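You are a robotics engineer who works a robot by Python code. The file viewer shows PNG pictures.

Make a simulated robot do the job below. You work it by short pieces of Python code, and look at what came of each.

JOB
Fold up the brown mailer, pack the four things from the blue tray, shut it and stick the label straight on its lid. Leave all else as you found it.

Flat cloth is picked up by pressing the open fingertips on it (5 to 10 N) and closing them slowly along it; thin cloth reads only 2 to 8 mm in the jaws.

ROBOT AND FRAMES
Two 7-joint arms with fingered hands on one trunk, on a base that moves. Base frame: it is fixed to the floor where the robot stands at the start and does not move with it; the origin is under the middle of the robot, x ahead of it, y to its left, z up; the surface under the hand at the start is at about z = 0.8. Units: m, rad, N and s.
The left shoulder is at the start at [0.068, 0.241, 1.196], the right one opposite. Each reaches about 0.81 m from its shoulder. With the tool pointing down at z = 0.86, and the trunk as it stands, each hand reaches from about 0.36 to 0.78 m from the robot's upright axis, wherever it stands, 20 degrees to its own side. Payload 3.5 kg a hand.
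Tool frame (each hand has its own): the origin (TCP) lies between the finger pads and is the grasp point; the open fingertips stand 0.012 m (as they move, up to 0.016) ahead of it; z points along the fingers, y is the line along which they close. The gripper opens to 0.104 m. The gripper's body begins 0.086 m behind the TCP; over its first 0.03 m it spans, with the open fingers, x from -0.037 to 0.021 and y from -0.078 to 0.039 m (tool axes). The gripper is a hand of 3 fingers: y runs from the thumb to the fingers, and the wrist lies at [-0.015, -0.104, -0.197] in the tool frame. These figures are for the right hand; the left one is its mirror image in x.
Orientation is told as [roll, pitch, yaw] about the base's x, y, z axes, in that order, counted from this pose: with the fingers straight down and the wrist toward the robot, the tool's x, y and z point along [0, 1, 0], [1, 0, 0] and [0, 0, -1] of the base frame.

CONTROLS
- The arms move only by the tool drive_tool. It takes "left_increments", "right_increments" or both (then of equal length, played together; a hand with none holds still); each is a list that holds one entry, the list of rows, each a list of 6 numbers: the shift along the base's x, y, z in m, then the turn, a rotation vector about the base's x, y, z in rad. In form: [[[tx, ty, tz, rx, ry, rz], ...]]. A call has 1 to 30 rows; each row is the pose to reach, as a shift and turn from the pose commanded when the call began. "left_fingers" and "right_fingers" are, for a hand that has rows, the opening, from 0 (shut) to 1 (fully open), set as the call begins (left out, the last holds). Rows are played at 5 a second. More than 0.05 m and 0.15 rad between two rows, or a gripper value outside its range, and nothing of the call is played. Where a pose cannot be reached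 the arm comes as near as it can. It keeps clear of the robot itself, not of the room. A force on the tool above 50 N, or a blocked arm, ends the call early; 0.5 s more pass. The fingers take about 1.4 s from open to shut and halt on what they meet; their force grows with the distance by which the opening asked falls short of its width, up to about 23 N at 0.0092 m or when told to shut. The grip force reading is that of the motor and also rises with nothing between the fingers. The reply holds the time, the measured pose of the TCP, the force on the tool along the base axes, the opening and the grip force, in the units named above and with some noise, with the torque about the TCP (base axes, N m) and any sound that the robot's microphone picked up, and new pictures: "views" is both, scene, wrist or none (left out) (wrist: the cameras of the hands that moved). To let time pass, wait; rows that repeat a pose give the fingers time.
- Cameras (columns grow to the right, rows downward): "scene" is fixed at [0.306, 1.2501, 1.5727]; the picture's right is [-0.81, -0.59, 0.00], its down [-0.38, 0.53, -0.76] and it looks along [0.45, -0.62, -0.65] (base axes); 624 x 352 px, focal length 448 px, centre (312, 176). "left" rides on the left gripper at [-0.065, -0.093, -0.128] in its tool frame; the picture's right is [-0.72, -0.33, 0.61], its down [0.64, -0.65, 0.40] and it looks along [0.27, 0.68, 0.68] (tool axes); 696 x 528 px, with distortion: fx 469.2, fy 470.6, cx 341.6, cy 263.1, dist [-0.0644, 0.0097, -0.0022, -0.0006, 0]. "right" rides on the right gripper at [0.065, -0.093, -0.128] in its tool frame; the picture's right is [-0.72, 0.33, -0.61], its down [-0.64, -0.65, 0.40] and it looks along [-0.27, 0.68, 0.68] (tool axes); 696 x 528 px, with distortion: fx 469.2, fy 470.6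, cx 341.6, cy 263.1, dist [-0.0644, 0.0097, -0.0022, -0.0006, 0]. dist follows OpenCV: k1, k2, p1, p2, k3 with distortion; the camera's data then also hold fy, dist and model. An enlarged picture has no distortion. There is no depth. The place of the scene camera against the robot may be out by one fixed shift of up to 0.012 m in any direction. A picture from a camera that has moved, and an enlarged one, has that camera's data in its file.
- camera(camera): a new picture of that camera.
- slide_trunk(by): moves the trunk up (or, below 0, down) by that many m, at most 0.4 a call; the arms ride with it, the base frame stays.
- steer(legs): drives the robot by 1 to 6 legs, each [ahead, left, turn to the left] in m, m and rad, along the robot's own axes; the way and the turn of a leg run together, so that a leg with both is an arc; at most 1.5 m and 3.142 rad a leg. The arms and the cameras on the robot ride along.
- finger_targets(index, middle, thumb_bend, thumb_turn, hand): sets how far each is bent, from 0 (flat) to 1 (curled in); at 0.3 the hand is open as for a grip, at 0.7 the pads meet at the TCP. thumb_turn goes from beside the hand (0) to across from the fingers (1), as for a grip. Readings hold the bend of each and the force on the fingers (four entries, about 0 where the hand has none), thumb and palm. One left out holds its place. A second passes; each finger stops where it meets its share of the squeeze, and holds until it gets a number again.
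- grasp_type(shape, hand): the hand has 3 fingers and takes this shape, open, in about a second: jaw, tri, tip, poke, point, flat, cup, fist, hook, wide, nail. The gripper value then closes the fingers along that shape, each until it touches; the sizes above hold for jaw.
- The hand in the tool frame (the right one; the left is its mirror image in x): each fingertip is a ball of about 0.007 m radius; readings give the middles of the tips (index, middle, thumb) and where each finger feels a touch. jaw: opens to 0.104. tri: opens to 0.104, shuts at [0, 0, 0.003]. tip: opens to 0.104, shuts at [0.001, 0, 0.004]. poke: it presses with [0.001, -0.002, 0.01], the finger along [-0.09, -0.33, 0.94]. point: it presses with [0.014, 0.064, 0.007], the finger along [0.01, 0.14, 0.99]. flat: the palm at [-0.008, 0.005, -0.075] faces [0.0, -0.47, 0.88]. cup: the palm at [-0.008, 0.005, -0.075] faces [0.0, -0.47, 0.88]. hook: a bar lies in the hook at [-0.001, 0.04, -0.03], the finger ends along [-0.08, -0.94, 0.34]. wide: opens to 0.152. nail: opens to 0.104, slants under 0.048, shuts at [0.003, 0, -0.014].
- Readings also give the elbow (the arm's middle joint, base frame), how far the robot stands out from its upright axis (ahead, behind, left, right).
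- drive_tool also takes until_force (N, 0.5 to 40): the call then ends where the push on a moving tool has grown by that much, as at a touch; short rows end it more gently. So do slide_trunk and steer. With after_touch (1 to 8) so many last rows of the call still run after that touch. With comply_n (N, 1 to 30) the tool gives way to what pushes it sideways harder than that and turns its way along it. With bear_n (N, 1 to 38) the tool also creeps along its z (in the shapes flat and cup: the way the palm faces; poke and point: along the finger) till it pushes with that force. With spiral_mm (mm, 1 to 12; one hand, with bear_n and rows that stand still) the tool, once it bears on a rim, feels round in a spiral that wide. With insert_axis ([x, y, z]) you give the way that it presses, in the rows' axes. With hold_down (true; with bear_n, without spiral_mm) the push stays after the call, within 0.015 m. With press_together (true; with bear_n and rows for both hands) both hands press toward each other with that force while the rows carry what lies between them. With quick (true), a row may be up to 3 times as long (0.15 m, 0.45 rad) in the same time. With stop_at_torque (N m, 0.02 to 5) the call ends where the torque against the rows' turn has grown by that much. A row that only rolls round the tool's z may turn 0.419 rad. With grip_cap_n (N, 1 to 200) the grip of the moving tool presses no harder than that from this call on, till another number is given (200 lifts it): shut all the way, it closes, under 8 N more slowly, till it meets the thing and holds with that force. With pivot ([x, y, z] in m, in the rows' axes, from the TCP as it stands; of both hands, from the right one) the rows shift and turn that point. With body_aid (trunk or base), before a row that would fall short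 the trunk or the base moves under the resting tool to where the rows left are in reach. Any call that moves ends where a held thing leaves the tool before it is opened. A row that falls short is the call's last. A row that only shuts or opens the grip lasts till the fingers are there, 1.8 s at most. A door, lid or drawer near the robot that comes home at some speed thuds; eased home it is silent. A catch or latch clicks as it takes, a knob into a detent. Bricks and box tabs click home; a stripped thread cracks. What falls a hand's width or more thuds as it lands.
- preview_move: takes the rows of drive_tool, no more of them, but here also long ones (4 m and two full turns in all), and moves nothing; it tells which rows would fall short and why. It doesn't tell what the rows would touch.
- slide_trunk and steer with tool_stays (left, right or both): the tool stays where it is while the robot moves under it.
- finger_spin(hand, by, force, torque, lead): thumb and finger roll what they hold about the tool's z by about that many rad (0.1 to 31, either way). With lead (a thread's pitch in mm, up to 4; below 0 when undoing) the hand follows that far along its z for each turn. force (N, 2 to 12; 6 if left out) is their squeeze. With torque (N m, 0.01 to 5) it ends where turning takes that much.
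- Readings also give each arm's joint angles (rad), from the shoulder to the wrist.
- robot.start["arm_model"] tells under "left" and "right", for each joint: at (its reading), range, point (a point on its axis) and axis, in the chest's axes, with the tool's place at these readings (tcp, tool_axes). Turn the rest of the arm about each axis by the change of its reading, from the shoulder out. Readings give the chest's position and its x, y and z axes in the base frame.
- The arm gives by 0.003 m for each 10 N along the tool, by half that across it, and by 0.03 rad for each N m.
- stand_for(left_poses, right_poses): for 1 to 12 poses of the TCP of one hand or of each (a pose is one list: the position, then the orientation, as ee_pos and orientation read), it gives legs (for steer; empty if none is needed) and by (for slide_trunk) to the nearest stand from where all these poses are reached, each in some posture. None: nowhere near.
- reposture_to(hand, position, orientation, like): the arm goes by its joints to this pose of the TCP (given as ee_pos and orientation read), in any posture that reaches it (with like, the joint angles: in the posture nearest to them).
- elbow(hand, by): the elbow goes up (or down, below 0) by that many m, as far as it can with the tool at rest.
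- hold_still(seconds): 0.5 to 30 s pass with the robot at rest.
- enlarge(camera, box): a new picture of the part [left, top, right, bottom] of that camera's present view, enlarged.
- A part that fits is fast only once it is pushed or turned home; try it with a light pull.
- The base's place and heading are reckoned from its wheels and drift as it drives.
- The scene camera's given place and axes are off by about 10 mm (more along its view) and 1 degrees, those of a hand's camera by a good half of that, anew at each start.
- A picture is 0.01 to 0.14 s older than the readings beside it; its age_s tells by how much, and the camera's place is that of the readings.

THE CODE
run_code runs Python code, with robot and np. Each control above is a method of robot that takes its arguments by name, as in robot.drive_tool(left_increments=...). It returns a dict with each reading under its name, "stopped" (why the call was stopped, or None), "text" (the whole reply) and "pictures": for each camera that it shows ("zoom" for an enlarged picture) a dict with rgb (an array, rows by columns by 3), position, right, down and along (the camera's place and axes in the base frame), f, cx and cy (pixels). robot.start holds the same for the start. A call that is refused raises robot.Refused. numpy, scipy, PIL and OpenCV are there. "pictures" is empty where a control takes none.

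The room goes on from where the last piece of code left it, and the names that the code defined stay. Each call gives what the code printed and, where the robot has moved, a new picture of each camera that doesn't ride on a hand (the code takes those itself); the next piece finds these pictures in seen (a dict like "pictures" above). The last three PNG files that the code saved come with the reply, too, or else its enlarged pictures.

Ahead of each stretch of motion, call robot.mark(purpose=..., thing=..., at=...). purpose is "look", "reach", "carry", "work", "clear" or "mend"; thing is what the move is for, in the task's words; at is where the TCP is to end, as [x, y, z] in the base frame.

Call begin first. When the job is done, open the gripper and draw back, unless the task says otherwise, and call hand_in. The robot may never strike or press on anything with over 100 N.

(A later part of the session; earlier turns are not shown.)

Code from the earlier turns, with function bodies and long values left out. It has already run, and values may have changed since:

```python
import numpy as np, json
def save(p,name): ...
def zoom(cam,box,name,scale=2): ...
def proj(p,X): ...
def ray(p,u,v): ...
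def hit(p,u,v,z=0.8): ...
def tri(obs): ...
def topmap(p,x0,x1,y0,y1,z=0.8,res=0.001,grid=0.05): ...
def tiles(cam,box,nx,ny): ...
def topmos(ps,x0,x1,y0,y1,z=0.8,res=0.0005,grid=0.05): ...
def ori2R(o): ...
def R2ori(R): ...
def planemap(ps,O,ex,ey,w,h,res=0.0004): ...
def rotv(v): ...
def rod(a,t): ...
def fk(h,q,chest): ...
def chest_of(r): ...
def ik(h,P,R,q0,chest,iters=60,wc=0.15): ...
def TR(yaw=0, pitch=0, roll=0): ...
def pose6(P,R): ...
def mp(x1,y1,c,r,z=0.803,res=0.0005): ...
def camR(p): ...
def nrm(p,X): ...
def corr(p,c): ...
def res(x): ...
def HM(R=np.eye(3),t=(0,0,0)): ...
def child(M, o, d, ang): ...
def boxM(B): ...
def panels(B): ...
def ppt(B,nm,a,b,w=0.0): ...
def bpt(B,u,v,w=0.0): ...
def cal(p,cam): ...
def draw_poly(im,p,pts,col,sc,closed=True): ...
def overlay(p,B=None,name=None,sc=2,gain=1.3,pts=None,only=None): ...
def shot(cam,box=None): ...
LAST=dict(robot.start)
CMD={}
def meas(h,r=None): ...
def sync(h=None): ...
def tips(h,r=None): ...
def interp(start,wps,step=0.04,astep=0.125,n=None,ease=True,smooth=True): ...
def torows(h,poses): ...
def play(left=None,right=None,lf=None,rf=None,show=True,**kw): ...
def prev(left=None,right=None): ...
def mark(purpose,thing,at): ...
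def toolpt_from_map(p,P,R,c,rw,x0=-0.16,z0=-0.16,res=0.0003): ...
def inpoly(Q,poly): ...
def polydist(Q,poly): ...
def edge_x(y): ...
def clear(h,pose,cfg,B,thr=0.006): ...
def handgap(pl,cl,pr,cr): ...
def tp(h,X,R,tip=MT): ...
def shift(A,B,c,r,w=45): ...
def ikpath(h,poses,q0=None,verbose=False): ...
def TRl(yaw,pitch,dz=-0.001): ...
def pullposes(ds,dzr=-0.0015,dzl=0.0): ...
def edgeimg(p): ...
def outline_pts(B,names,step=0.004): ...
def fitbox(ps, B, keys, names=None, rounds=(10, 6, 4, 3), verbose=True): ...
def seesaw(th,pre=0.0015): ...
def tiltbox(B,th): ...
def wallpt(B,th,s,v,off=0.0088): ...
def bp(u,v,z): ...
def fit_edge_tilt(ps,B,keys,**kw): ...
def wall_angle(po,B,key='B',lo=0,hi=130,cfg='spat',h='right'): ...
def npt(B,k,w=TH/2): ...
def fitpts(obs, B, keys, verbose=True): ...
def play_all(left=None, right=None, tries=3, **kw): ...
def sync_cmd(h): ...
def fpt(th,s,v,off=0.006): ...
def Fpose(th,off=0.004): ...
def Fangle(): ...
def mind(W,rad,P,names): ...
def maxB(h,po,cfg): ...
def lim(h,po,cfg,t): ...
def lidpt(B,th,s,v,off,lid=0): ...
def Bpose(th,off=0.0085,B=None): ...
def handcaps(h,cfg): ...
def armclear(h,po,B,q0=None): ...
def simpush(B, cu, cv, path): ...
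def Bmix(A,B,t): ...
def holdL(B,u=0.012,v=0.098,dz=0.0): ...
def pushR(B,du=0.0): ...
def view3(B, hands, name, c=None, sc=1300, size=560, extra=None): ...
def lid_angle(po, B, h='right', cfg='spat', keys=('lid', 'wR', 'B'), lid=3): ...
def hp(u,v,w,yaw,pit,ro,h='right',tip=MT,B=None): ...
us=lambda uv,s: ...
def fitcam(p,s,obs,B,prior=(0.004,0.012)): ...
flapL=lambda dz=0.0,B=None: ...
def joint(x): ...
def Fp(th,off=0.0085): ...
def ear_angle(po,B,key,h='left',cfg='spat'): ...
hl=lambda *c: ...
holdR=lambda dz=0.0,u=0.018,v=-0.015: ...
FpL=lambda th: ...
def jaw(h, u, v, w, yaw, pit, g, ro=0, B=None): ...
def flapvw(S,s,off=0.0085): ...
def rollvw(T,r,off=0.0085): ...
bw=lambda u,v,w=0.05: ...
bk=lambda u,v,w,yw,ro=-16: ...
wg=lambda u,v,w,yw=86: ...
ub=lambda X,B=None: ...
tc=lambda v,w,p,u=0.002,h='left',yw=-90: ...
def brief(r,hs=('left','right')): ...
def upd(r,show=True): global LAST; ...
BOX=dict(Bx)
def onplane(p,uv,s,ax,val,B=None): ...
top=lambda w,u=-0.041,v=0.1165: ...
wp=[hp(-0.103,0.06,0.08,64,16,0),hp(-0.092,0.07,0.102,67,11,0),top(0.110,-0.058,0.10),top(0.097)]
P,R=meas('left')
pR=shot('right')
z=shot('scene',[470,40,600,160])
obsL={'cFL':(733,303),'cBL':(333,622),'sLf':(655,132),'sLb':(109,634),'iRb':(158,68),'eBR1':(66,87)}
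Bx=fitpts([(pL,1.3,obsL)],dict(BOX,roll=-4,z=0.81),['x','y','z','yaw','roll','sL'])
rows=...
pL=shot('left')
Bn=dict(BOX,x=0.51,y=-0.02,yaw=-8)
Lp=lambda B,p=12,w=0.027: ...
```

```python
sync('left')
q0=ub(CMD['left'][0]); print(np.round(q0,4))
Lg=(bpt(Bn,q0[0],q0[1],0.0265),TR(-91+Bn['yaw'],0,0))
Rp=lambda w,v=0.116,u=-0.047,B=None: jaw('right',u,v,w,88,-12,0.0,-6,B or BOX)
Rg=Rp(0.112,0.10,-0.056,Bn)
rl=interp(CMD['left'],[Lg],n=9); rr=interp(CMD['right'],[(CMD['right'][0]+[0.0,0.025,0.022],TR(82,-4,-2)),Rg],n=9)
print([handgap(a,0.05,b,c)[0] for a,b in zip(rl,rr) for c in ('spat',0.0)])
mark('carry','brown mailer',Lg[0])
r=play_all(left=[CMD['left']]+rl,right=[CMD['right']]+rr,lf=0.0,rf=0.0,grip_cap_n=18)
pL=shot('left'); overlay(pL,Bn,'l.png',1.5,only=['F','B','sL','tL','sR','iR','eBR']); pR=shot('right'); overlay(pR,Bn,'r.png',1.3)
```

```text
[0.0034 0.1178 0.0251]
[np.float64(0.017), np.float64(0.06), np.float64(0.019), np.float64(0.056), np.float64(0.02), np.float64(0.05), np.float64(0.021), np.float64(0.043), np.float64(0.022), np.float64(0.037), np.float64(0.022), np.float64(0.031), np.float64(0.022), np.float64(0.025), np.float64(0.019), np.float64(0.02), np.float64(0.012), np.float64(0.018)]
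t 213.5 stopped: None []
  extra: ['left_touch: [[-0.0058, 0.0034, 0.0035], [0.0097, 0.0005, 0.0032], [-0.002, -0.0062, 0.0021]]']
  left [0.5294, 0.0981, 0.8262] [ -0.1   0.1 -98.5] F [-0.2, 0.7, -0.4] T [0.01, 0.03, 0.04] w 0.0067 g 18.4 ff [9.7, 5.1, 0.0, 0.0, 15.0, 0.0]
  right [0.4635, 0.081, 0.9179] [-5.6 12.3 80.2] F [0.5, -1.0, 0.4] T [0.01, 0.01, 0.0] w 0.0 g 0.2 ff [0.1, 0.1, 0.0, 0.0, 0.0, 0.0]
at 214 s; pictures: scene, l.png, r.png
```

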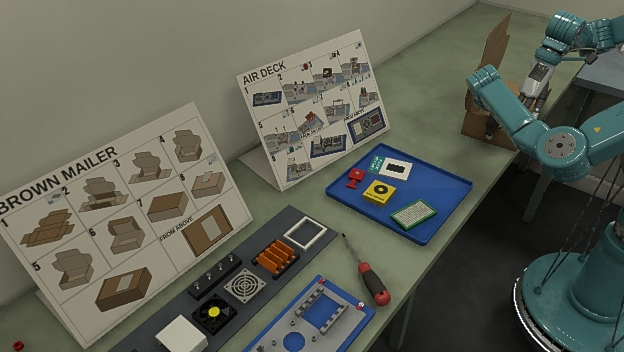

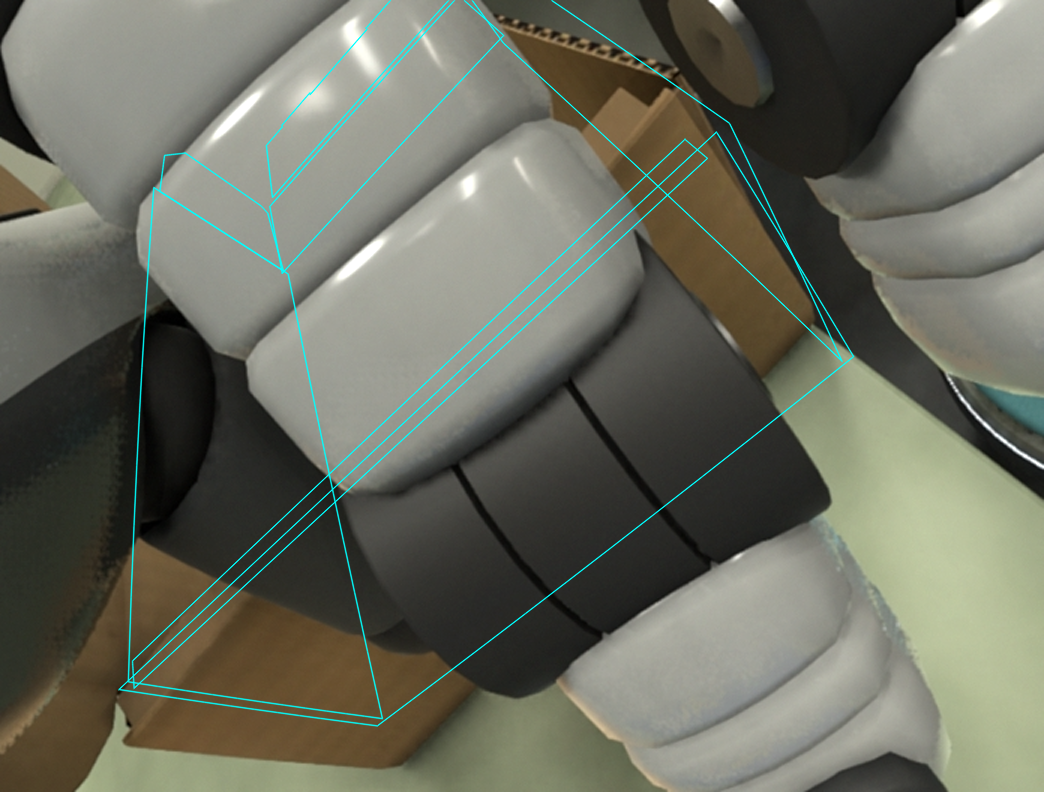

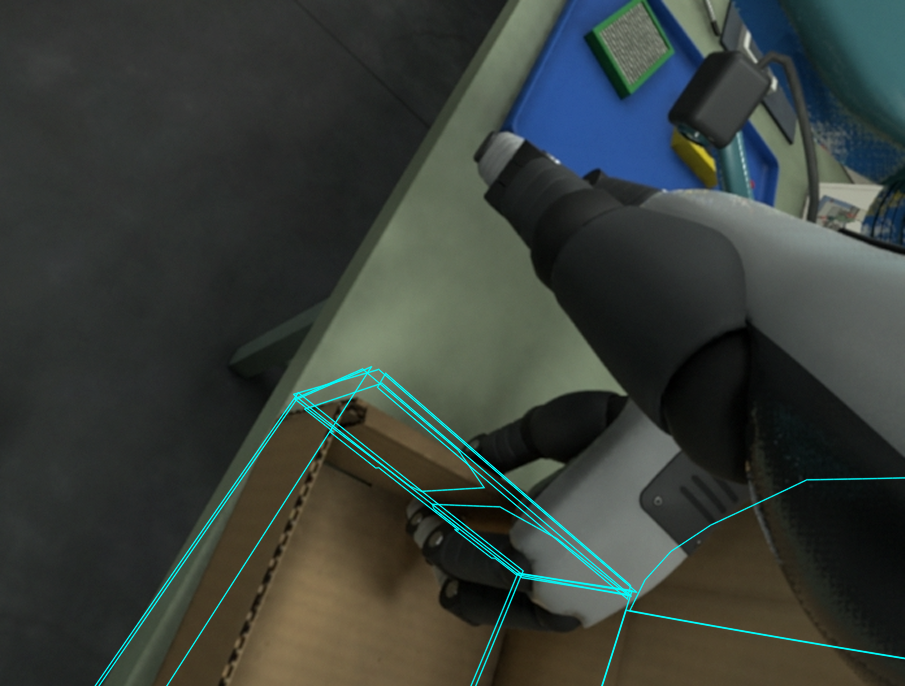

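```python
print({k:LAST[k] for k in LAST if k.startswith('right') and 'joint' not in k})
obsL={'cFL':(814,322),'cBL':(402,766),'sLf':(672,88),'sLb':(127,743),'FtL':(679,75)}
Bx=fitpts([(pL,1.5,obsL)],dict(Bn,yaw=0),['x','y','yaw','sL','F'])
z=shot('scene',[440,0,600,170]); overlay(z,Bx,'z.png',1.7); overlay(pR,Bx,'r.png',1.3,pts=tips('right'))
print(np.round([ub(t,Bx) for t in tips('right')],4),np.round([ub(t,Bx) for t in tips('left')],4), np.round(ub(pL['position'],Bx),4))
```

```text
{'right_ee_pos': [0.4635, 0.081, 0.9179], 'right_orientation': [-0.097, 0.215, 1.399], 'right_contact_force': [0.5, -1.0, 0.4], 'right_wrist_torque': [0.01, 0.01, 0.0], 'right_gripper_width': 0.0, 'right_grip_force': 0.2, 'right_shape': 'flat', 'right_bend': [0.0, 0.0, 0.7, 0.0], 'right_finger forces': [0.1, 0.1, 0.0, 0.0, 0.0, 0.0], 'right_fingertips': [[0.012, 0.096, -0.0237], [-0.0107, 0.1057, -0.021], [0.0406, 0.0562, -0.047]], 'right_elbow': [0.3958, -0.2337, 1.0341]}
{'x': 0.5298, 'y': -0.0208, 'yaw': 2.8148, 'sL': 90.8011, 'F': 86.1182}
  res {'cFL': 2.1, 'cBL': 1.2, 'sLf': 0.1, 'sLb': 0.1, 'FtL': 1.3}
[[-0.0536  0.2043  0.1183]
 [-0.0292  0.2084  0.1158]
 [-0.0911  0.1773  0.1468]] [[-0.0013  0.1114  0.0222]
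 [ 0.0137  0.1111  0.0218]
 [ 0.0044  0.1291  0.0226]] [-0.0396  0.2194  0.151 ]
at 214 s; pictures: z.png, r.png
```

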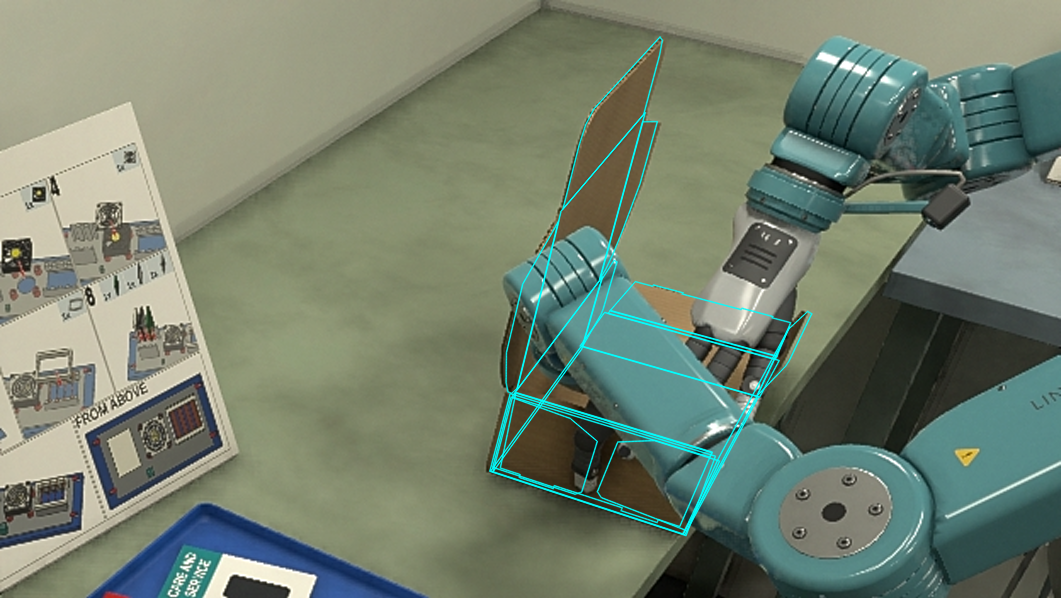

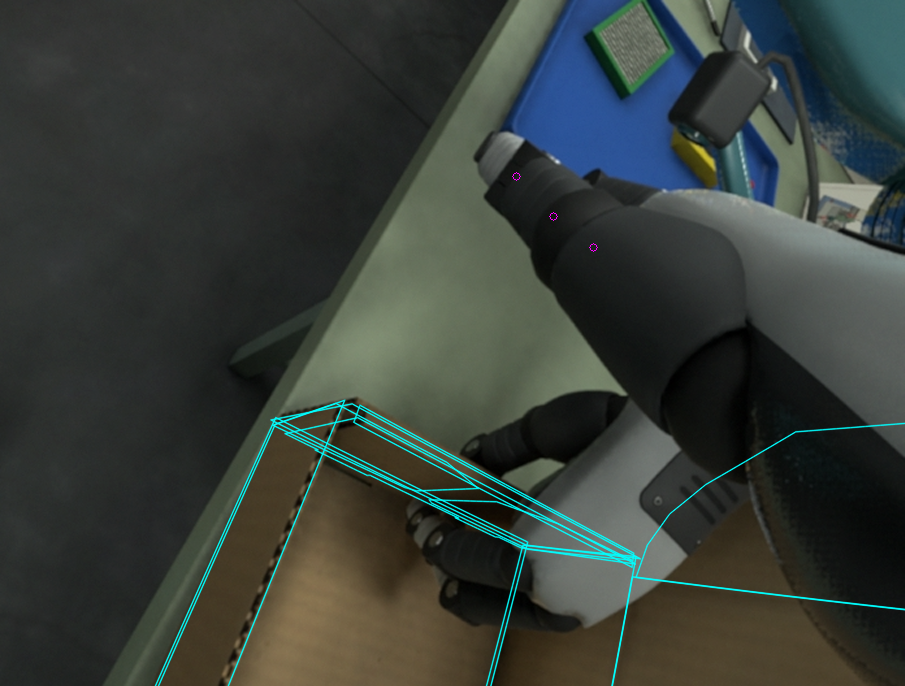

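```python
BOX=dict(Bx)
zr=shot('right',[215,290,345,420]); overlay(zr,None,'r.png',1.6,gain=3.0)
pts=[bpt(BOX,u,v,0.0015) for u in (-0.057,-0.028) for v in (0.1152,0.1182)]
overlay(zr,None,'z.png',1.6,gain=3.0,pts=pts)
```

```text
at 214 s; pictures: r.png, z.png
```

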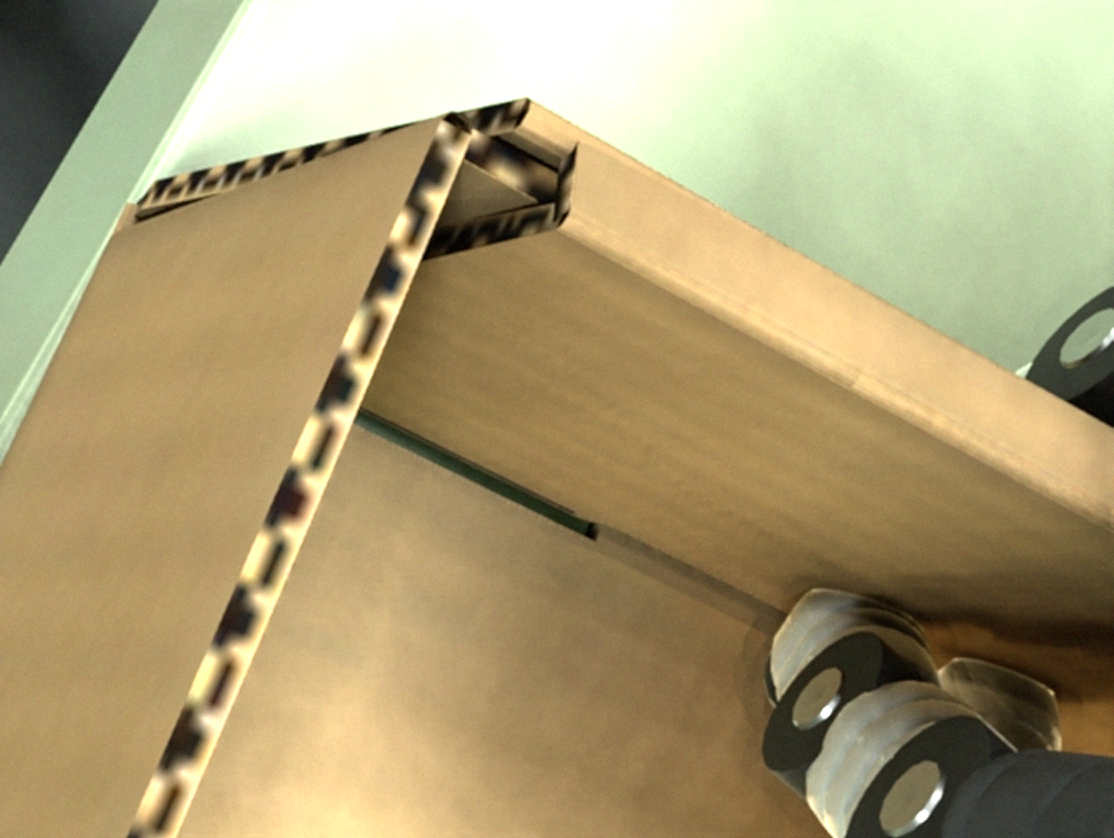

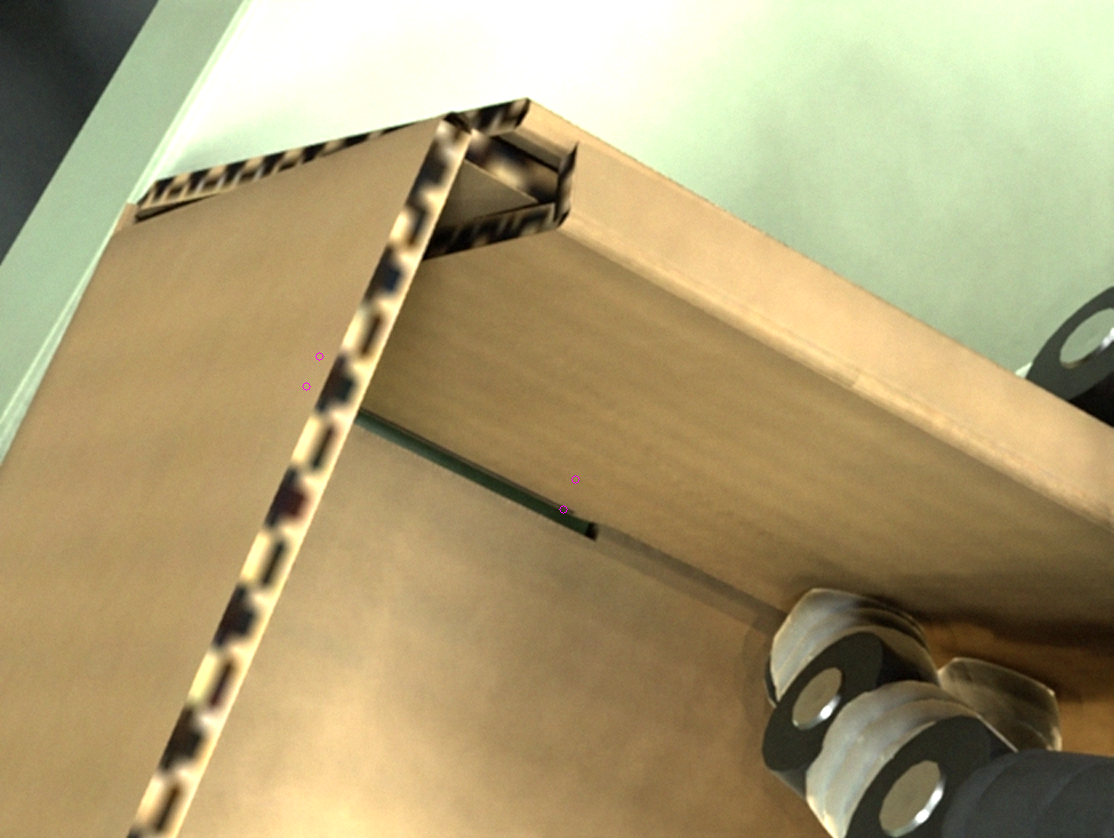

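```python
r=upd(robot.grasp_type(shape='jaw',hand='right'),False); sync('right')
Rp=lambda w,v=0.1155,u=-0.046: jaw('right',u,v,w,86,-12,0.0,-6,BOX)
rr=interp(CMD['right'],[Rp(0.112,0.112,-0.05)],n=5)+[Rp(0.106),Rp(0.099),Rp(0.094)]
print([handgap(meas('left'),0.05,b,0.0)[0] for b in rr+[Rp(0.08)]])
mark('reach','brown mailer',rr[-1][0])
r=play_all(left=[CMD['left']],right=rr,lf=0.0,rf=0.0,grip_cap_n=7)
print(np.round([ub(t) for t in tips('right')],4))
pL=shot('left'); overlay(pL,None,'l.png',1.5,pts=tips('right')); zr=shot('right',[150,180,450,420]); overlay(zr,None,'r.png',1.5,gain=1.8,pts=tips('right'))
```

```text
[np.float64(0.017), np.float64(0.016), np.float64(0.014), np.float64(0.013), np.float64(0.012), np.float64(0.01), np.float64(0.012), np.float64(0.014), np.float64(0.017)]
t 216.5 stopped: None []
  extra: ['left_touch: [[-0.0059, 0.0036, 0.0046], [0.0105, 0.0013, 0.0024], [-0.0001, -0.0063, 0.0038]]']
  left [0.5295, 0.0982, 0.8261] [ -0.1   0.1 -98.4] F [0.4, 0.3, 0.5] T [0.0, 0.01, 0.07] w 0.0078 g 7.1 ff [4.2, 1.7, 0.0, 0.0, 5.9, 0.1]
  right [0.4751, 0.0875, 0.8998] [-5.9 12.  88.8] F [-0.7, -0.2, -0.6] T [-0.02, 0.01, 0.01] w 0.0473 g 0.0 ff [0.1, 0.0, 0.0, 0.1, 0.0, 0.0]
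[[-0.0525  0.1425  0.0873]
 [-0.0366  0.1378  0.0902]
 [-0.0505  0.0813  0.1023]]
at 217 s; pictures: scene, l.png, r.png
```

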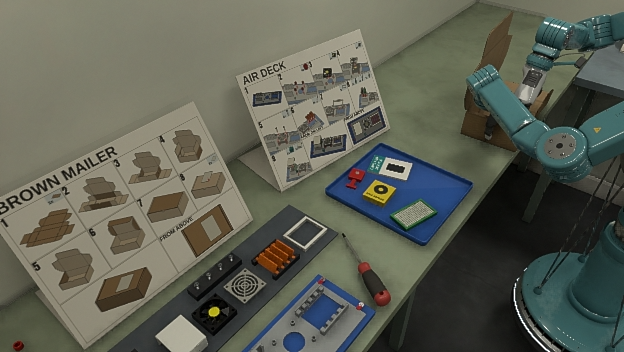

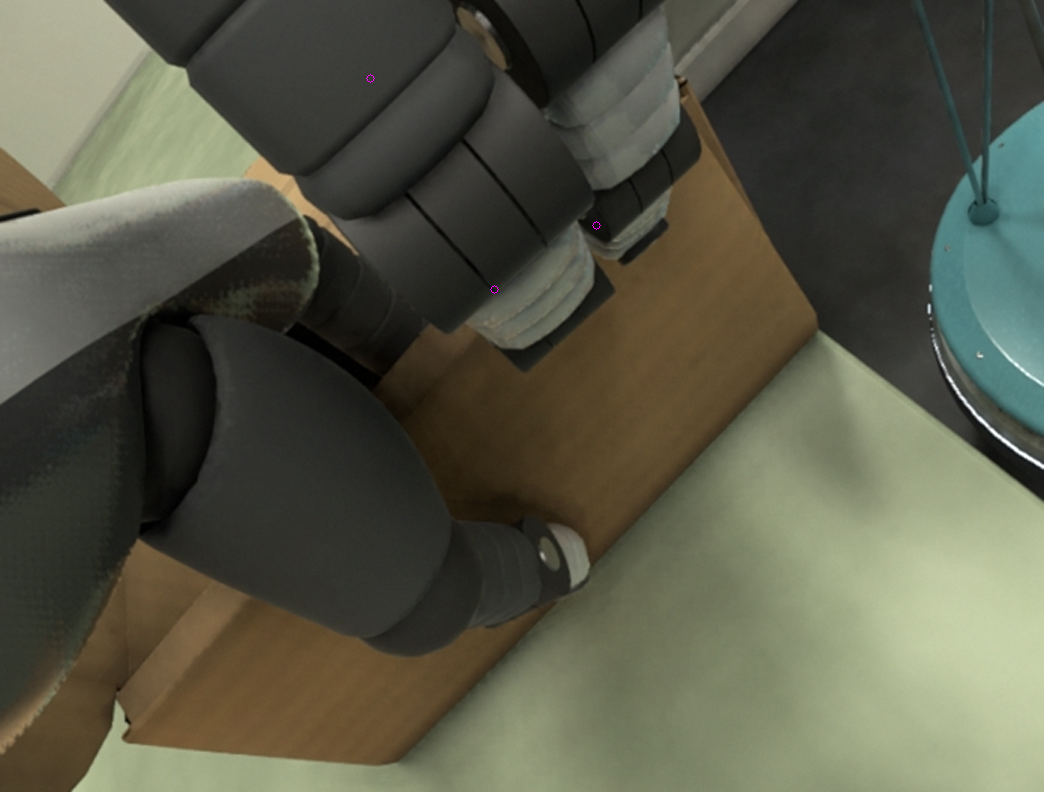

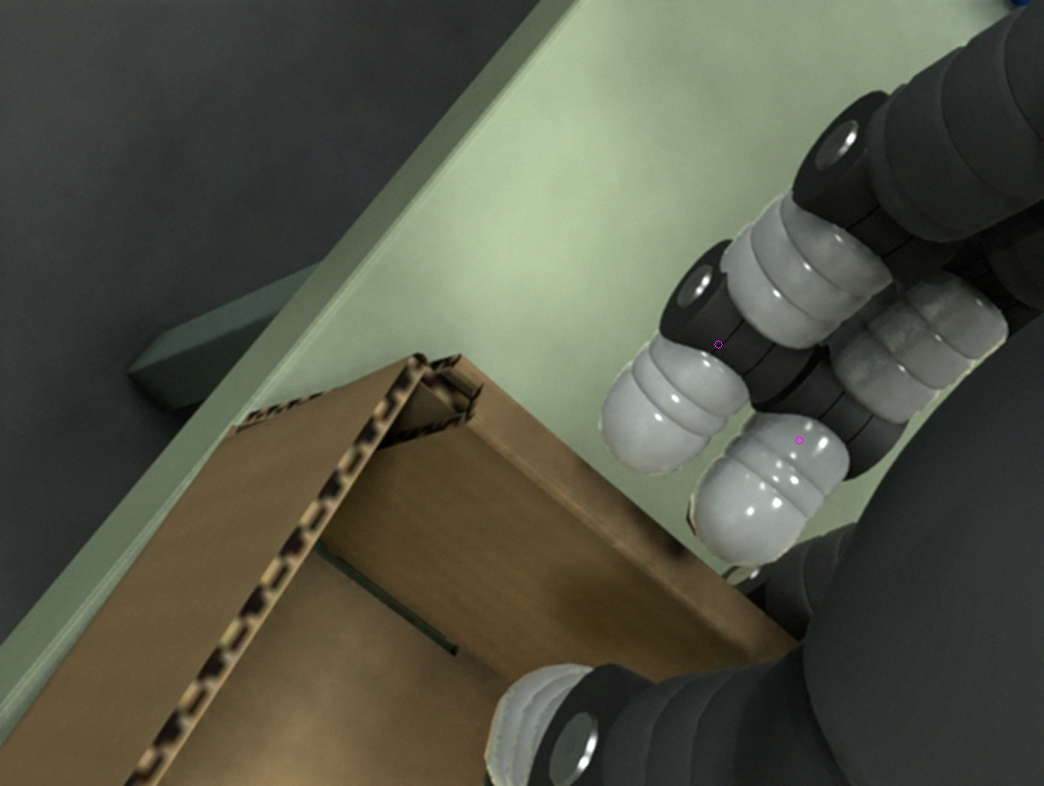

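```python
r=play_all(right=[Rp(0.095)]*3,rf=0.0,grip_cap_n=200)
print(np.round([ub(t) for t in tips('right')],4))
pL=shot('left'); overlay(pL,None,'l.png',1.5,pts=tips('right')); zr=shot('right',[150,180,450,420]); overlay(zr,None,'r.png',1.5,gain=1.8,pts=tips('right'))
print('ridge',np.round(onplane(zr,(470,418),1.5,0,-0.0775),4))
```

```text
t 218.9 stopped: None [('left_mean force', [0.16, -0.01, -0.09]), ('right_mean force', [0.01, 0.2, 0.16])]
  extra: ['left_touch: [[-0.0066, 0.0038, 0.0036], [0.0103, 0.0008, 0.0029], [0.0003, -0.0058, 0.0019]]']
  left [0.5295, 0.0982, 0.8261] [ -0.1   0.1 -98.4] F [-0.7, 0.1, -0.5] T [-0.03, 0.03, 0.05] w 0.0079 g 7.0 ff [4.4, 1.9, 0.1, 0.0, 6.5, 0.1]
  right [0.4751, 0.0873, 0.8998] [-5.9 12.  88.8] F [1.0, 0.8, -0.1] T [0.01, -0.03, -0.02] w 0.0 g 23.2 ff [0.0, 0.0, 0.0, 0.0, 0.0, 0.0]
[[-0.057   0.112   0.0942]
 [-0.0374  0.1102  0.098 ]
 [-0.0487  0.1088  0.0984]]
ridge [-0.0775  0.1132  0.0866]
at 219 s; pictures: scene, l.png, r.png
```

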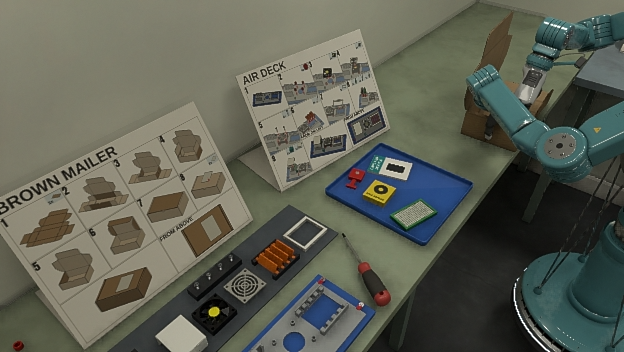

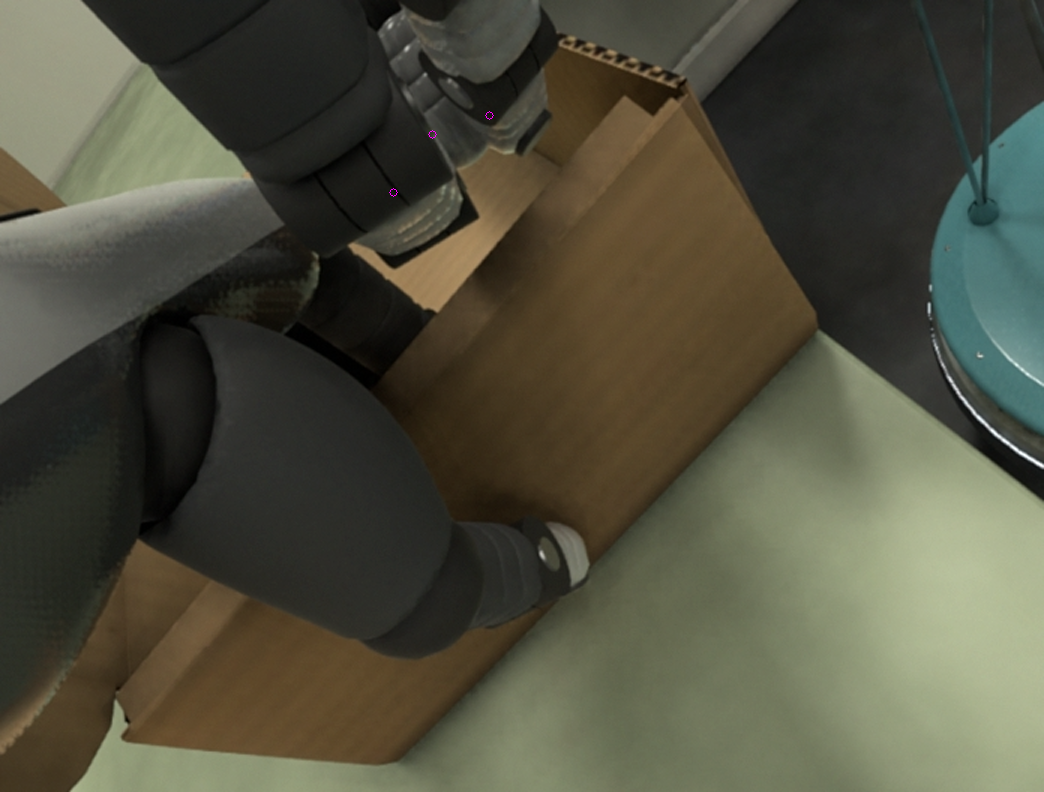

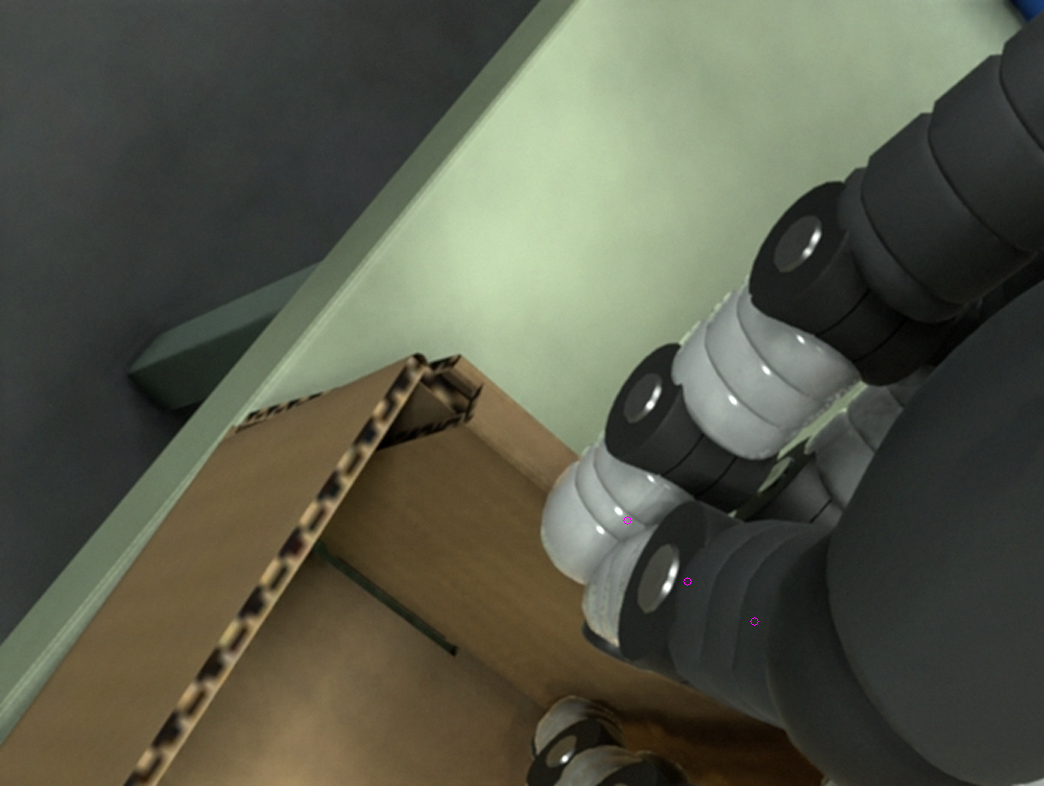

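```python
import inspect
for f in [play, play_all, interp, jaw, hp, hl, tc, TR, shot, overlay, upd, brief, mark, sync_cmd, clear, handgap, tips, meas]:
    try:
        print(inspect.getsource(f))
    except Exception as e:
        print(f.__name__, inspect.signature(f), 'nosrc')
print(BOX)
```

```text
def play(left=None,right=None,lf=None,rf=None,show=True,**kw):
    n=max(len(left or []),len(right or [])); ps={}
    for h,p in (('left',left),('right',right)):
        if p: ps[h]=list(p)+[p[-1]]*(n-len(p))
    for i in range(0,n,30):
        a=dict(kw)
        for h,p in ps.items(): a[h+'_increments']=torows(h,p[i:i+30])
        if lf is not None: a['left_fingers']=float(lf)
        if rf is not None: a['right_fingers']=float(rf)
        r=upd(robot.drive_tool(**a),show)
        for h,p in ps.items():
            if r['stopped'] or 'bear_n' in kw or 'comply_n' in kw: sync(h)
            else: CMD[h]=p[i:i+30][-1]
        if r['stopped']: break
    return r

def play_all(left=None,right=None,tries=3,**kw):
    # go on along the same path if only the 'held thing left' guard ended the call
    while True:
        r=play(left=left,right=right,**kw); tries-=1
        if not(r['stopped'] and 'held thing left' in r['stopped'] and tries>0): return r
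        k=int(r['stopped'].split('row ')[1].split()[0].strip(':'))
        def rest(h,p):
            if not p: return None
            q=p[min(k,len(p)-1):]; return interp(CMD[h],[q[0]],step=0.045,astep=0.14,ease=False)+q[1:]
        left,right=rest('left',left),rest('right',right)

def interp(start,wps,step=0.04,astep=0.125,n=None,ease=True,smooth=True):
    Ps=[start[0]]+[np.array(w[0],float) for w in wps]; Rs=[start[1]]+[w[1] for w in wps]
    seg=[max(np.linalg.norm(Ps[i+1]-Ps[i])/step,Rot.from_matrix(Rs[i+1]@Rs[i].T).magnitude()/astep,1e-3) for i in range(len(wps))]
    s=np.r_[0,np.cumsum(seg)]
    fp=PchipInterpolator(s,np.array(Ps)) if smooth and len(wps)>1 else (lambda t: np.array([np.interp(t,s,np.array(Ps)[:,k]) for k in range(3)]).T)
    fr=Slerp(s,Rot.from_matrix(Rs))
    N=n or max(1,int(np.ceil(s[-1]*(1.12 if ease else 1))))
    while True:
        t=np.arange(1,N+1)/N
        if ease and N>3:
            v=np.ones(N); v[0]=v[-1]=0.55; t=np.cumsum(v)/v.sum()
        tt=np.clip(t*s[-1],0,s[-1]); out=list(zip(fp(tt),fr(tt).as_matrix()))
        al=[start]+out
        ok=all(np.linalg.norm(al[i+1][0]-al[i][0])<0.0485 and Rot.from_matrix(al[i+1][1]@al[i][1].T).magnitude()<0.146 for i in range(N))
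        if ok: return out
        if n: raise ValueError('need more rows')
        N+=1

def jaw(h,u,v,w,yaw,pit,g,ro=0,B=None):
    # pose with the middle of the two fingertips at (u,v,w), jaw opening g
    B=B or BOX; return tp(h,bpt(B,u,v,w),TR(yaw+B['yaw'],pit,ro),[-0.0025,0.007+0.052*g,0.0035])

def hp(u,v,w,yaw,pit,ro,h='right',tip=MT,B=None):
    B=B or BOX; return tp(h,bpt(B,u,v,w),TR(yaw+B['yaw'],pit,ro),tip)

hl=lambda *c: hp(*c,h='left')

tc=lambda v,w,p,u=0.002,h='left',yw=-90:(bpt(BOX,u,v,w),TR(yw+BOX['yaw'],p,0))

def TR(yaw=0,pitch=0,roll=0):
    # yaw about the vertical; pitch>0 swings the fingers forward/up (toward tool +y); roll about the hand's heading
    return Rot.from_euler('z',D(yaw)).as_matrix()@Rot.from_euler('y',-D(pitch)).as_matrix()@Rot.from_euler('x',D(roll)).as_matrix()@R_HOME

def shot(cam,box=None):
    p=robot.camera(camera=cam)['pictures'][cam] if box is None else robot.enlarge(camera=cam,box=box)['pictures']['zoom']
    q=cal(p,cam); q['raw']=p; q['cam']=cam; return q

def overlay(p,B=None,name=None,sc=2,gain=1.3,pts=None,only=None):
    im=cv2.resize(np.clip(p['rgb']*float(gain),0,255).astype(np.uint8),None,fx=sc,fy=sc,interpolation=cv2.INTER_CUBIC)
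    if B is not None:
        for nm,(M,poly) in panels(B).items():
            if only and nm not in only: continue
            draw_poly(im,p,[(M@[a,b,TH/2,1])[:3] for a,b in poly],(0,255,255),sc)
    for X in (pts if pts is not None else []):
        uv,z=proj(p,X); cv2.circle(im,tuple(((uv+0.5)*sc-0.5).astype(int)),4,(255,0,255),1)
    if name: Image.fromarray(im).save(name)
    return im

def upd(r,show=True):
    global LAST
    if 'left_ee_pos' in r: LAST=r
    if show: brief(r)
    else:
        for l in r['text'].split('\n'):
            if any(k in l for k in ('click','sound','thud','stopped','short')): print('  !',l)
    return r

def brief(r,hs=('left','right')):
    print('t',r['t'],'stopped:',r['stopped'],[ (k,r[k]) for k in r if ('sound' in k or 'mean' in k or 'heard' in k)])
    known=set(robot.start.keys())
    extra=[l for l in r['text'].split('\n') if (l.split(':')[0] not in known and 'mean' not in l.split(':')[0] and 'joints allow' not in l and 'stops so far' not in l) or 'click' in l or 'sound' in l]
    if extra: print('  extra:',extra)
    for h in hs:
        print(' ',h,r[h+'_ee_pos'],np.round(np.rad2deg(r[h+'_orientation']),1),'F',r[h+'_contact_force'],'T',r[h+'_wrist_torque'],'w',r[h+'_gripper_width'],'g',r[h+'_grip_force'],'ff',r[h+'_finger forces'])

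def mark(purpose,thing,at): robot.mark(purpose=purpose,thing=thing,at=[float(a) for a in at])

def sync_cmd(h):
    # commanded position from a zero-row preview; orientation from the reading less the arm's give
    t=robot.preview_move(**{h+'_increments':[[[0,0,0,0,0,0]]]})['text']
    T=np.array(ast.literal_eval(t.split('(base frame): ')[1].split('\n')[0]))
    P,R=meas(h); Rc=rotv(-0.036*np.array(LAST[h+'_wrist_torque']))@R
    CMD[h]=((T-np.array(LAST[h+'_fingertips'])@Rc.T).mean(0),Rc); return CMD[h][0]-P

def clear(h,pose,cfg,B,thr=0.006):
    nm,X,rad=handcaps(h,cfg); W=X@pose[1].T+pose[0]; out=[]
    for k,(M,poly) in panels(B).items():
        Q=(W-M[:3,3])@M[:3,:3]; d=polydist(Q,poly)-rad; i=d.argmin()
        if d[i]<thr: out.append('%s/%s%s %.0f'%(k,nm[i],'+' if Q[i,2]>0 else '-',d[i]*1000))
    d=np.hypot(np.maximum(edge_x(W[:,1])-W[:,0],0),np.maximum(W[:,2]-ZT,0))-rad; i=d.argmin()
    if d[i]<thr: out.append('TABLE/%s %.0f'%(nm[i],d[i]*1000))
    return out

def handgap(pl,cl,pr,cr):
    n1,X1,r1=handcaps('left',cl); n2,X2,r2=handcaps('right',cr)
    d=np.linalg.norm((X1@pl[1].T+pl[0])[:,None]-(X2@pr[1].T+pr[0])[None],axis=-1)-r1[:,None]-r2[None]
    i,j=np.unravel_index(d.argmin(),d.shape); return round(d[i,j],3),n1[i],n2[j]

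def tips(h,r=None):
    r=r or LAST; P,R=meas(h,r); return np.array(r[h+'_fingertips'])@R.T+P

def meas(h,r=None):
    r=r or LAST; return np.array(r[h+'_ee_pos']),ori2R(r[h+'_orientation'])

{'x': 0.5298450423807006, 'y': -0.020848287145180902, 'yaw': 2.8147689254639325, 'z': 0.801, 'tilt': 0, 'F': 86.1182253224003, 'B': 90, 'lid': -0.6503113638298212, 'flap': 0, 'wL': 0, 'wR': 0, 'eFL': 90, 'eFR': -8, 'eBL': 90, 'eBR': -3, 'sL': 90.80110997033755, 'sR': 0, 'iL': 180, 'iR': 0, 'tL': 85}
at 219 s; pictures: none, as the robot has not moved
```

```python
ps=shot('scene',[250,100,520,290]); pl=shot('left'); pr=shot('right')
overlay(ps,None,'a.png',sc=1); overlay(pl,None,'b.png',sc=2); overlay(pr,None,'c.png',sc=2)
print(CMD['right'][0], ub(tips('right'),BOX) if True else None)
print([ub(t,BOX) for t in tips('left')])
```

```text
Traceback (most recent call last):
  File "code141", line 3, in <module>
    print(CMD['right'][0], ub(tips('right'),BOX) if True else None)
                           ~~^^^^^^^^^^^^^^^^^^^
  File "code118", line 1, in <lambda>
    ub=lambda X,B=None:(np.linalg.inv(boxM(B or BOX))@np.r_[X,1])[:3]
                                                      ~~~~~^^^^^
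ValueError: all the input arrays must have same number of dimensions, but the array at index 0 has 2 dimension(s) and the array at index 1 has 1 dimension(s)
at 219 s; pictures: a.png, b.png, c.png
```

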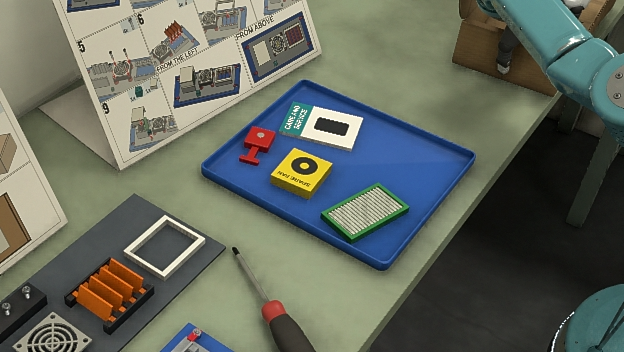

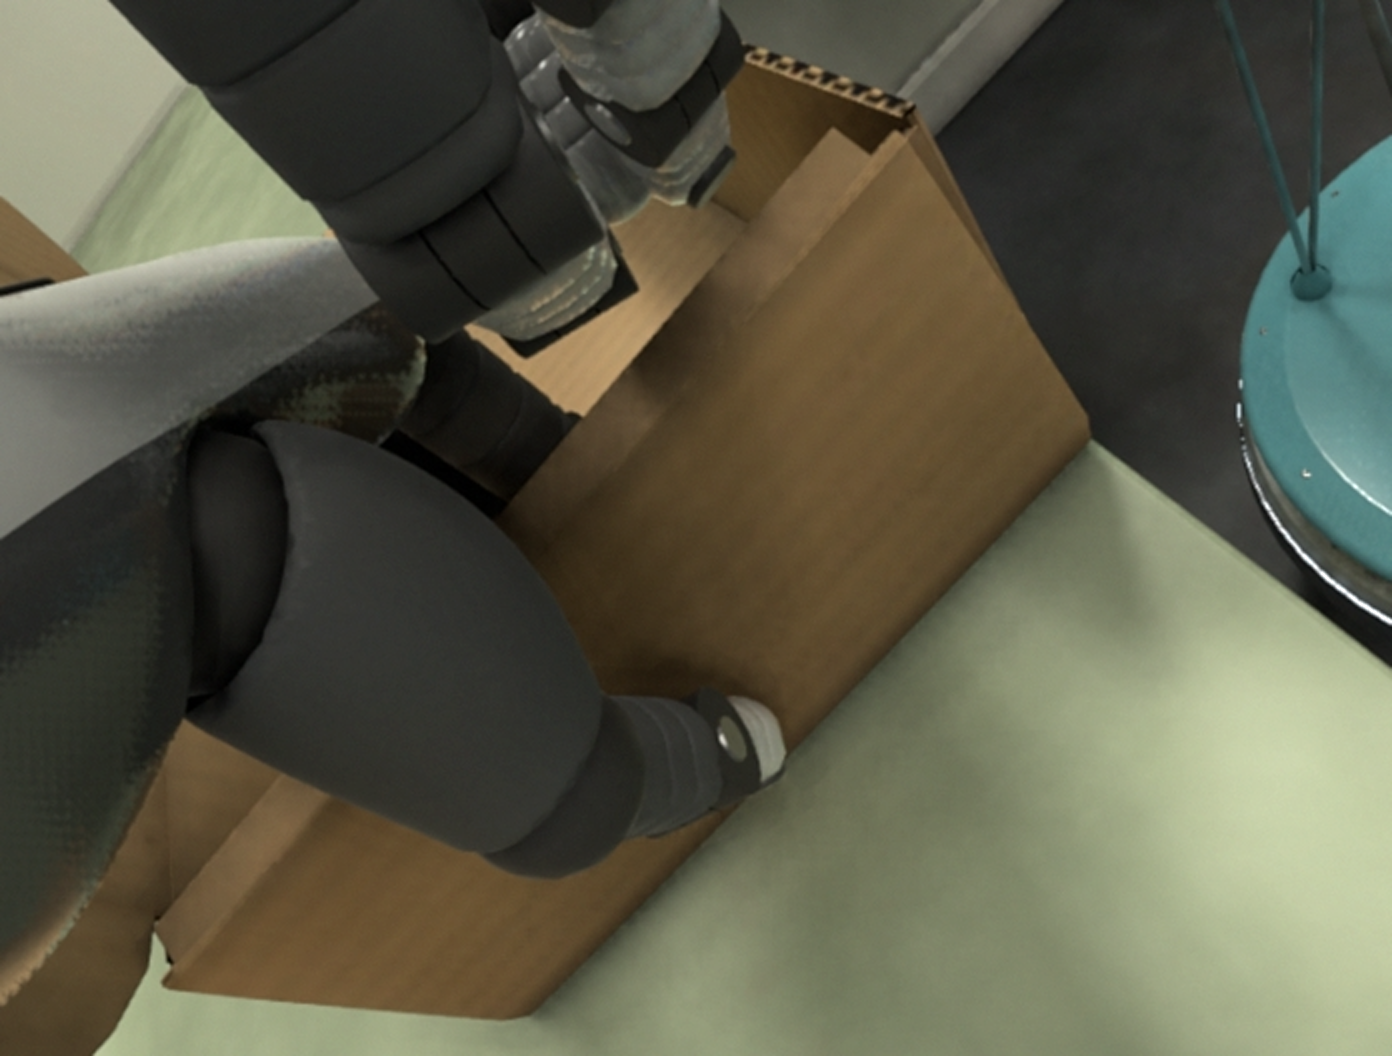

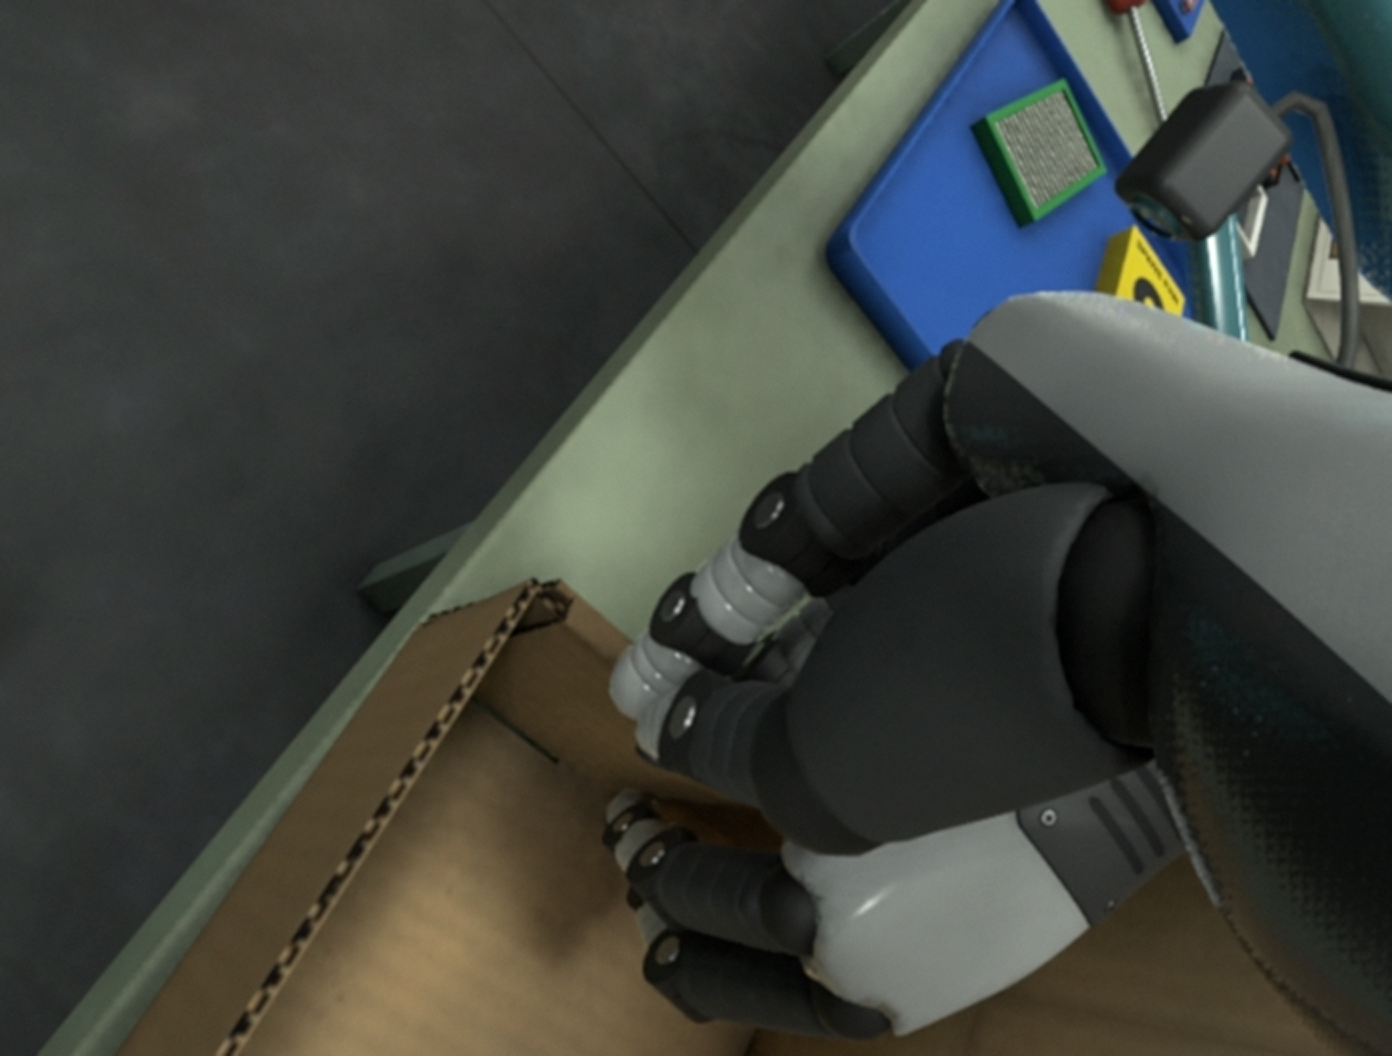

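```python
print([np.round(ub(t,BOX),4) for t in tips('right')],[np.round(ub(t,BOX),4) for t in tips('left')])
tgt=Rp(0.072,v=0.1200)
print(handgap(CMD['left'],0.0,tgt,0.0))
mark('work','brown mailer: press the left inner wall down into its slots',tgt[0])
rows=[Rp(0.092,v=0.120)]+[Rp(w,v=0.120) for w in np.arange(0.089,0.0715,-0.0025)]
r=play(right=rows,until_force=28)
print([np.round(ub(t,BOX),4) for t in tips('right')],[np.round(ub(t,BOX),4) for t in tips('left')])
pl=shot('left'); pr=shot('right')
overlay(pl,None,'b.png',sc=2); overlay(pr,None,'c.png',sc=2)
```

```text
[array([-0.057 ,  0.112 ,  0.0942]), array([-0.0374,  0.1102,  0.098 ]), array([-0.0487,  0.1088,  0.0984])] [array([-0.0013,  0.1114,  0.0214]), array([0.0153, 0.1102, 0.0225]), array([0.007 , 0.1302, 0.0231])]
(np.float64(0.016), 'palm', 'palm')
t 221.3 stopped: None []
  extra: ['left_touch: [[-0.0061, 0.0022, 0.0042], [0.0109, 0.0014, 0.0041], [0.0, -0.0072, 0.0021]]']
  left [0.5293, 0.0985, 0.8258] [  0.    0.1 -98.4] F [0.2, 1.0, 0.2] T [0.02, -0.01, 0.0] w 0.0067 g 7.2 ff [2.6, 1.8, 0.0, 0.0, 6.1, 0.0]
  right [0.4766, 0.0916, 0.8852] [-6.5 11.5 88.6] F [-0.6, -2.4, 17.6] T [0.09, -0.09, 0.0] w 0.0 g 23.1 ff [0.0, 0.0, 0.0, 0.1, 0.0, 0.1]
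[array([-0.0534,  0.1148,  0.0811]), array([-0.0369,  0.1132,  0.084 ]), array([-0.0455,  0.1132,  0.083 ])] [array([-0.0024,  0.1112,  0.0213]), array([0.0149, 0.1092, 0.0201]), array([0.008 , 0.1312, 0.0218])]
at 221 s; pictures: scene, b.png, c.png
```

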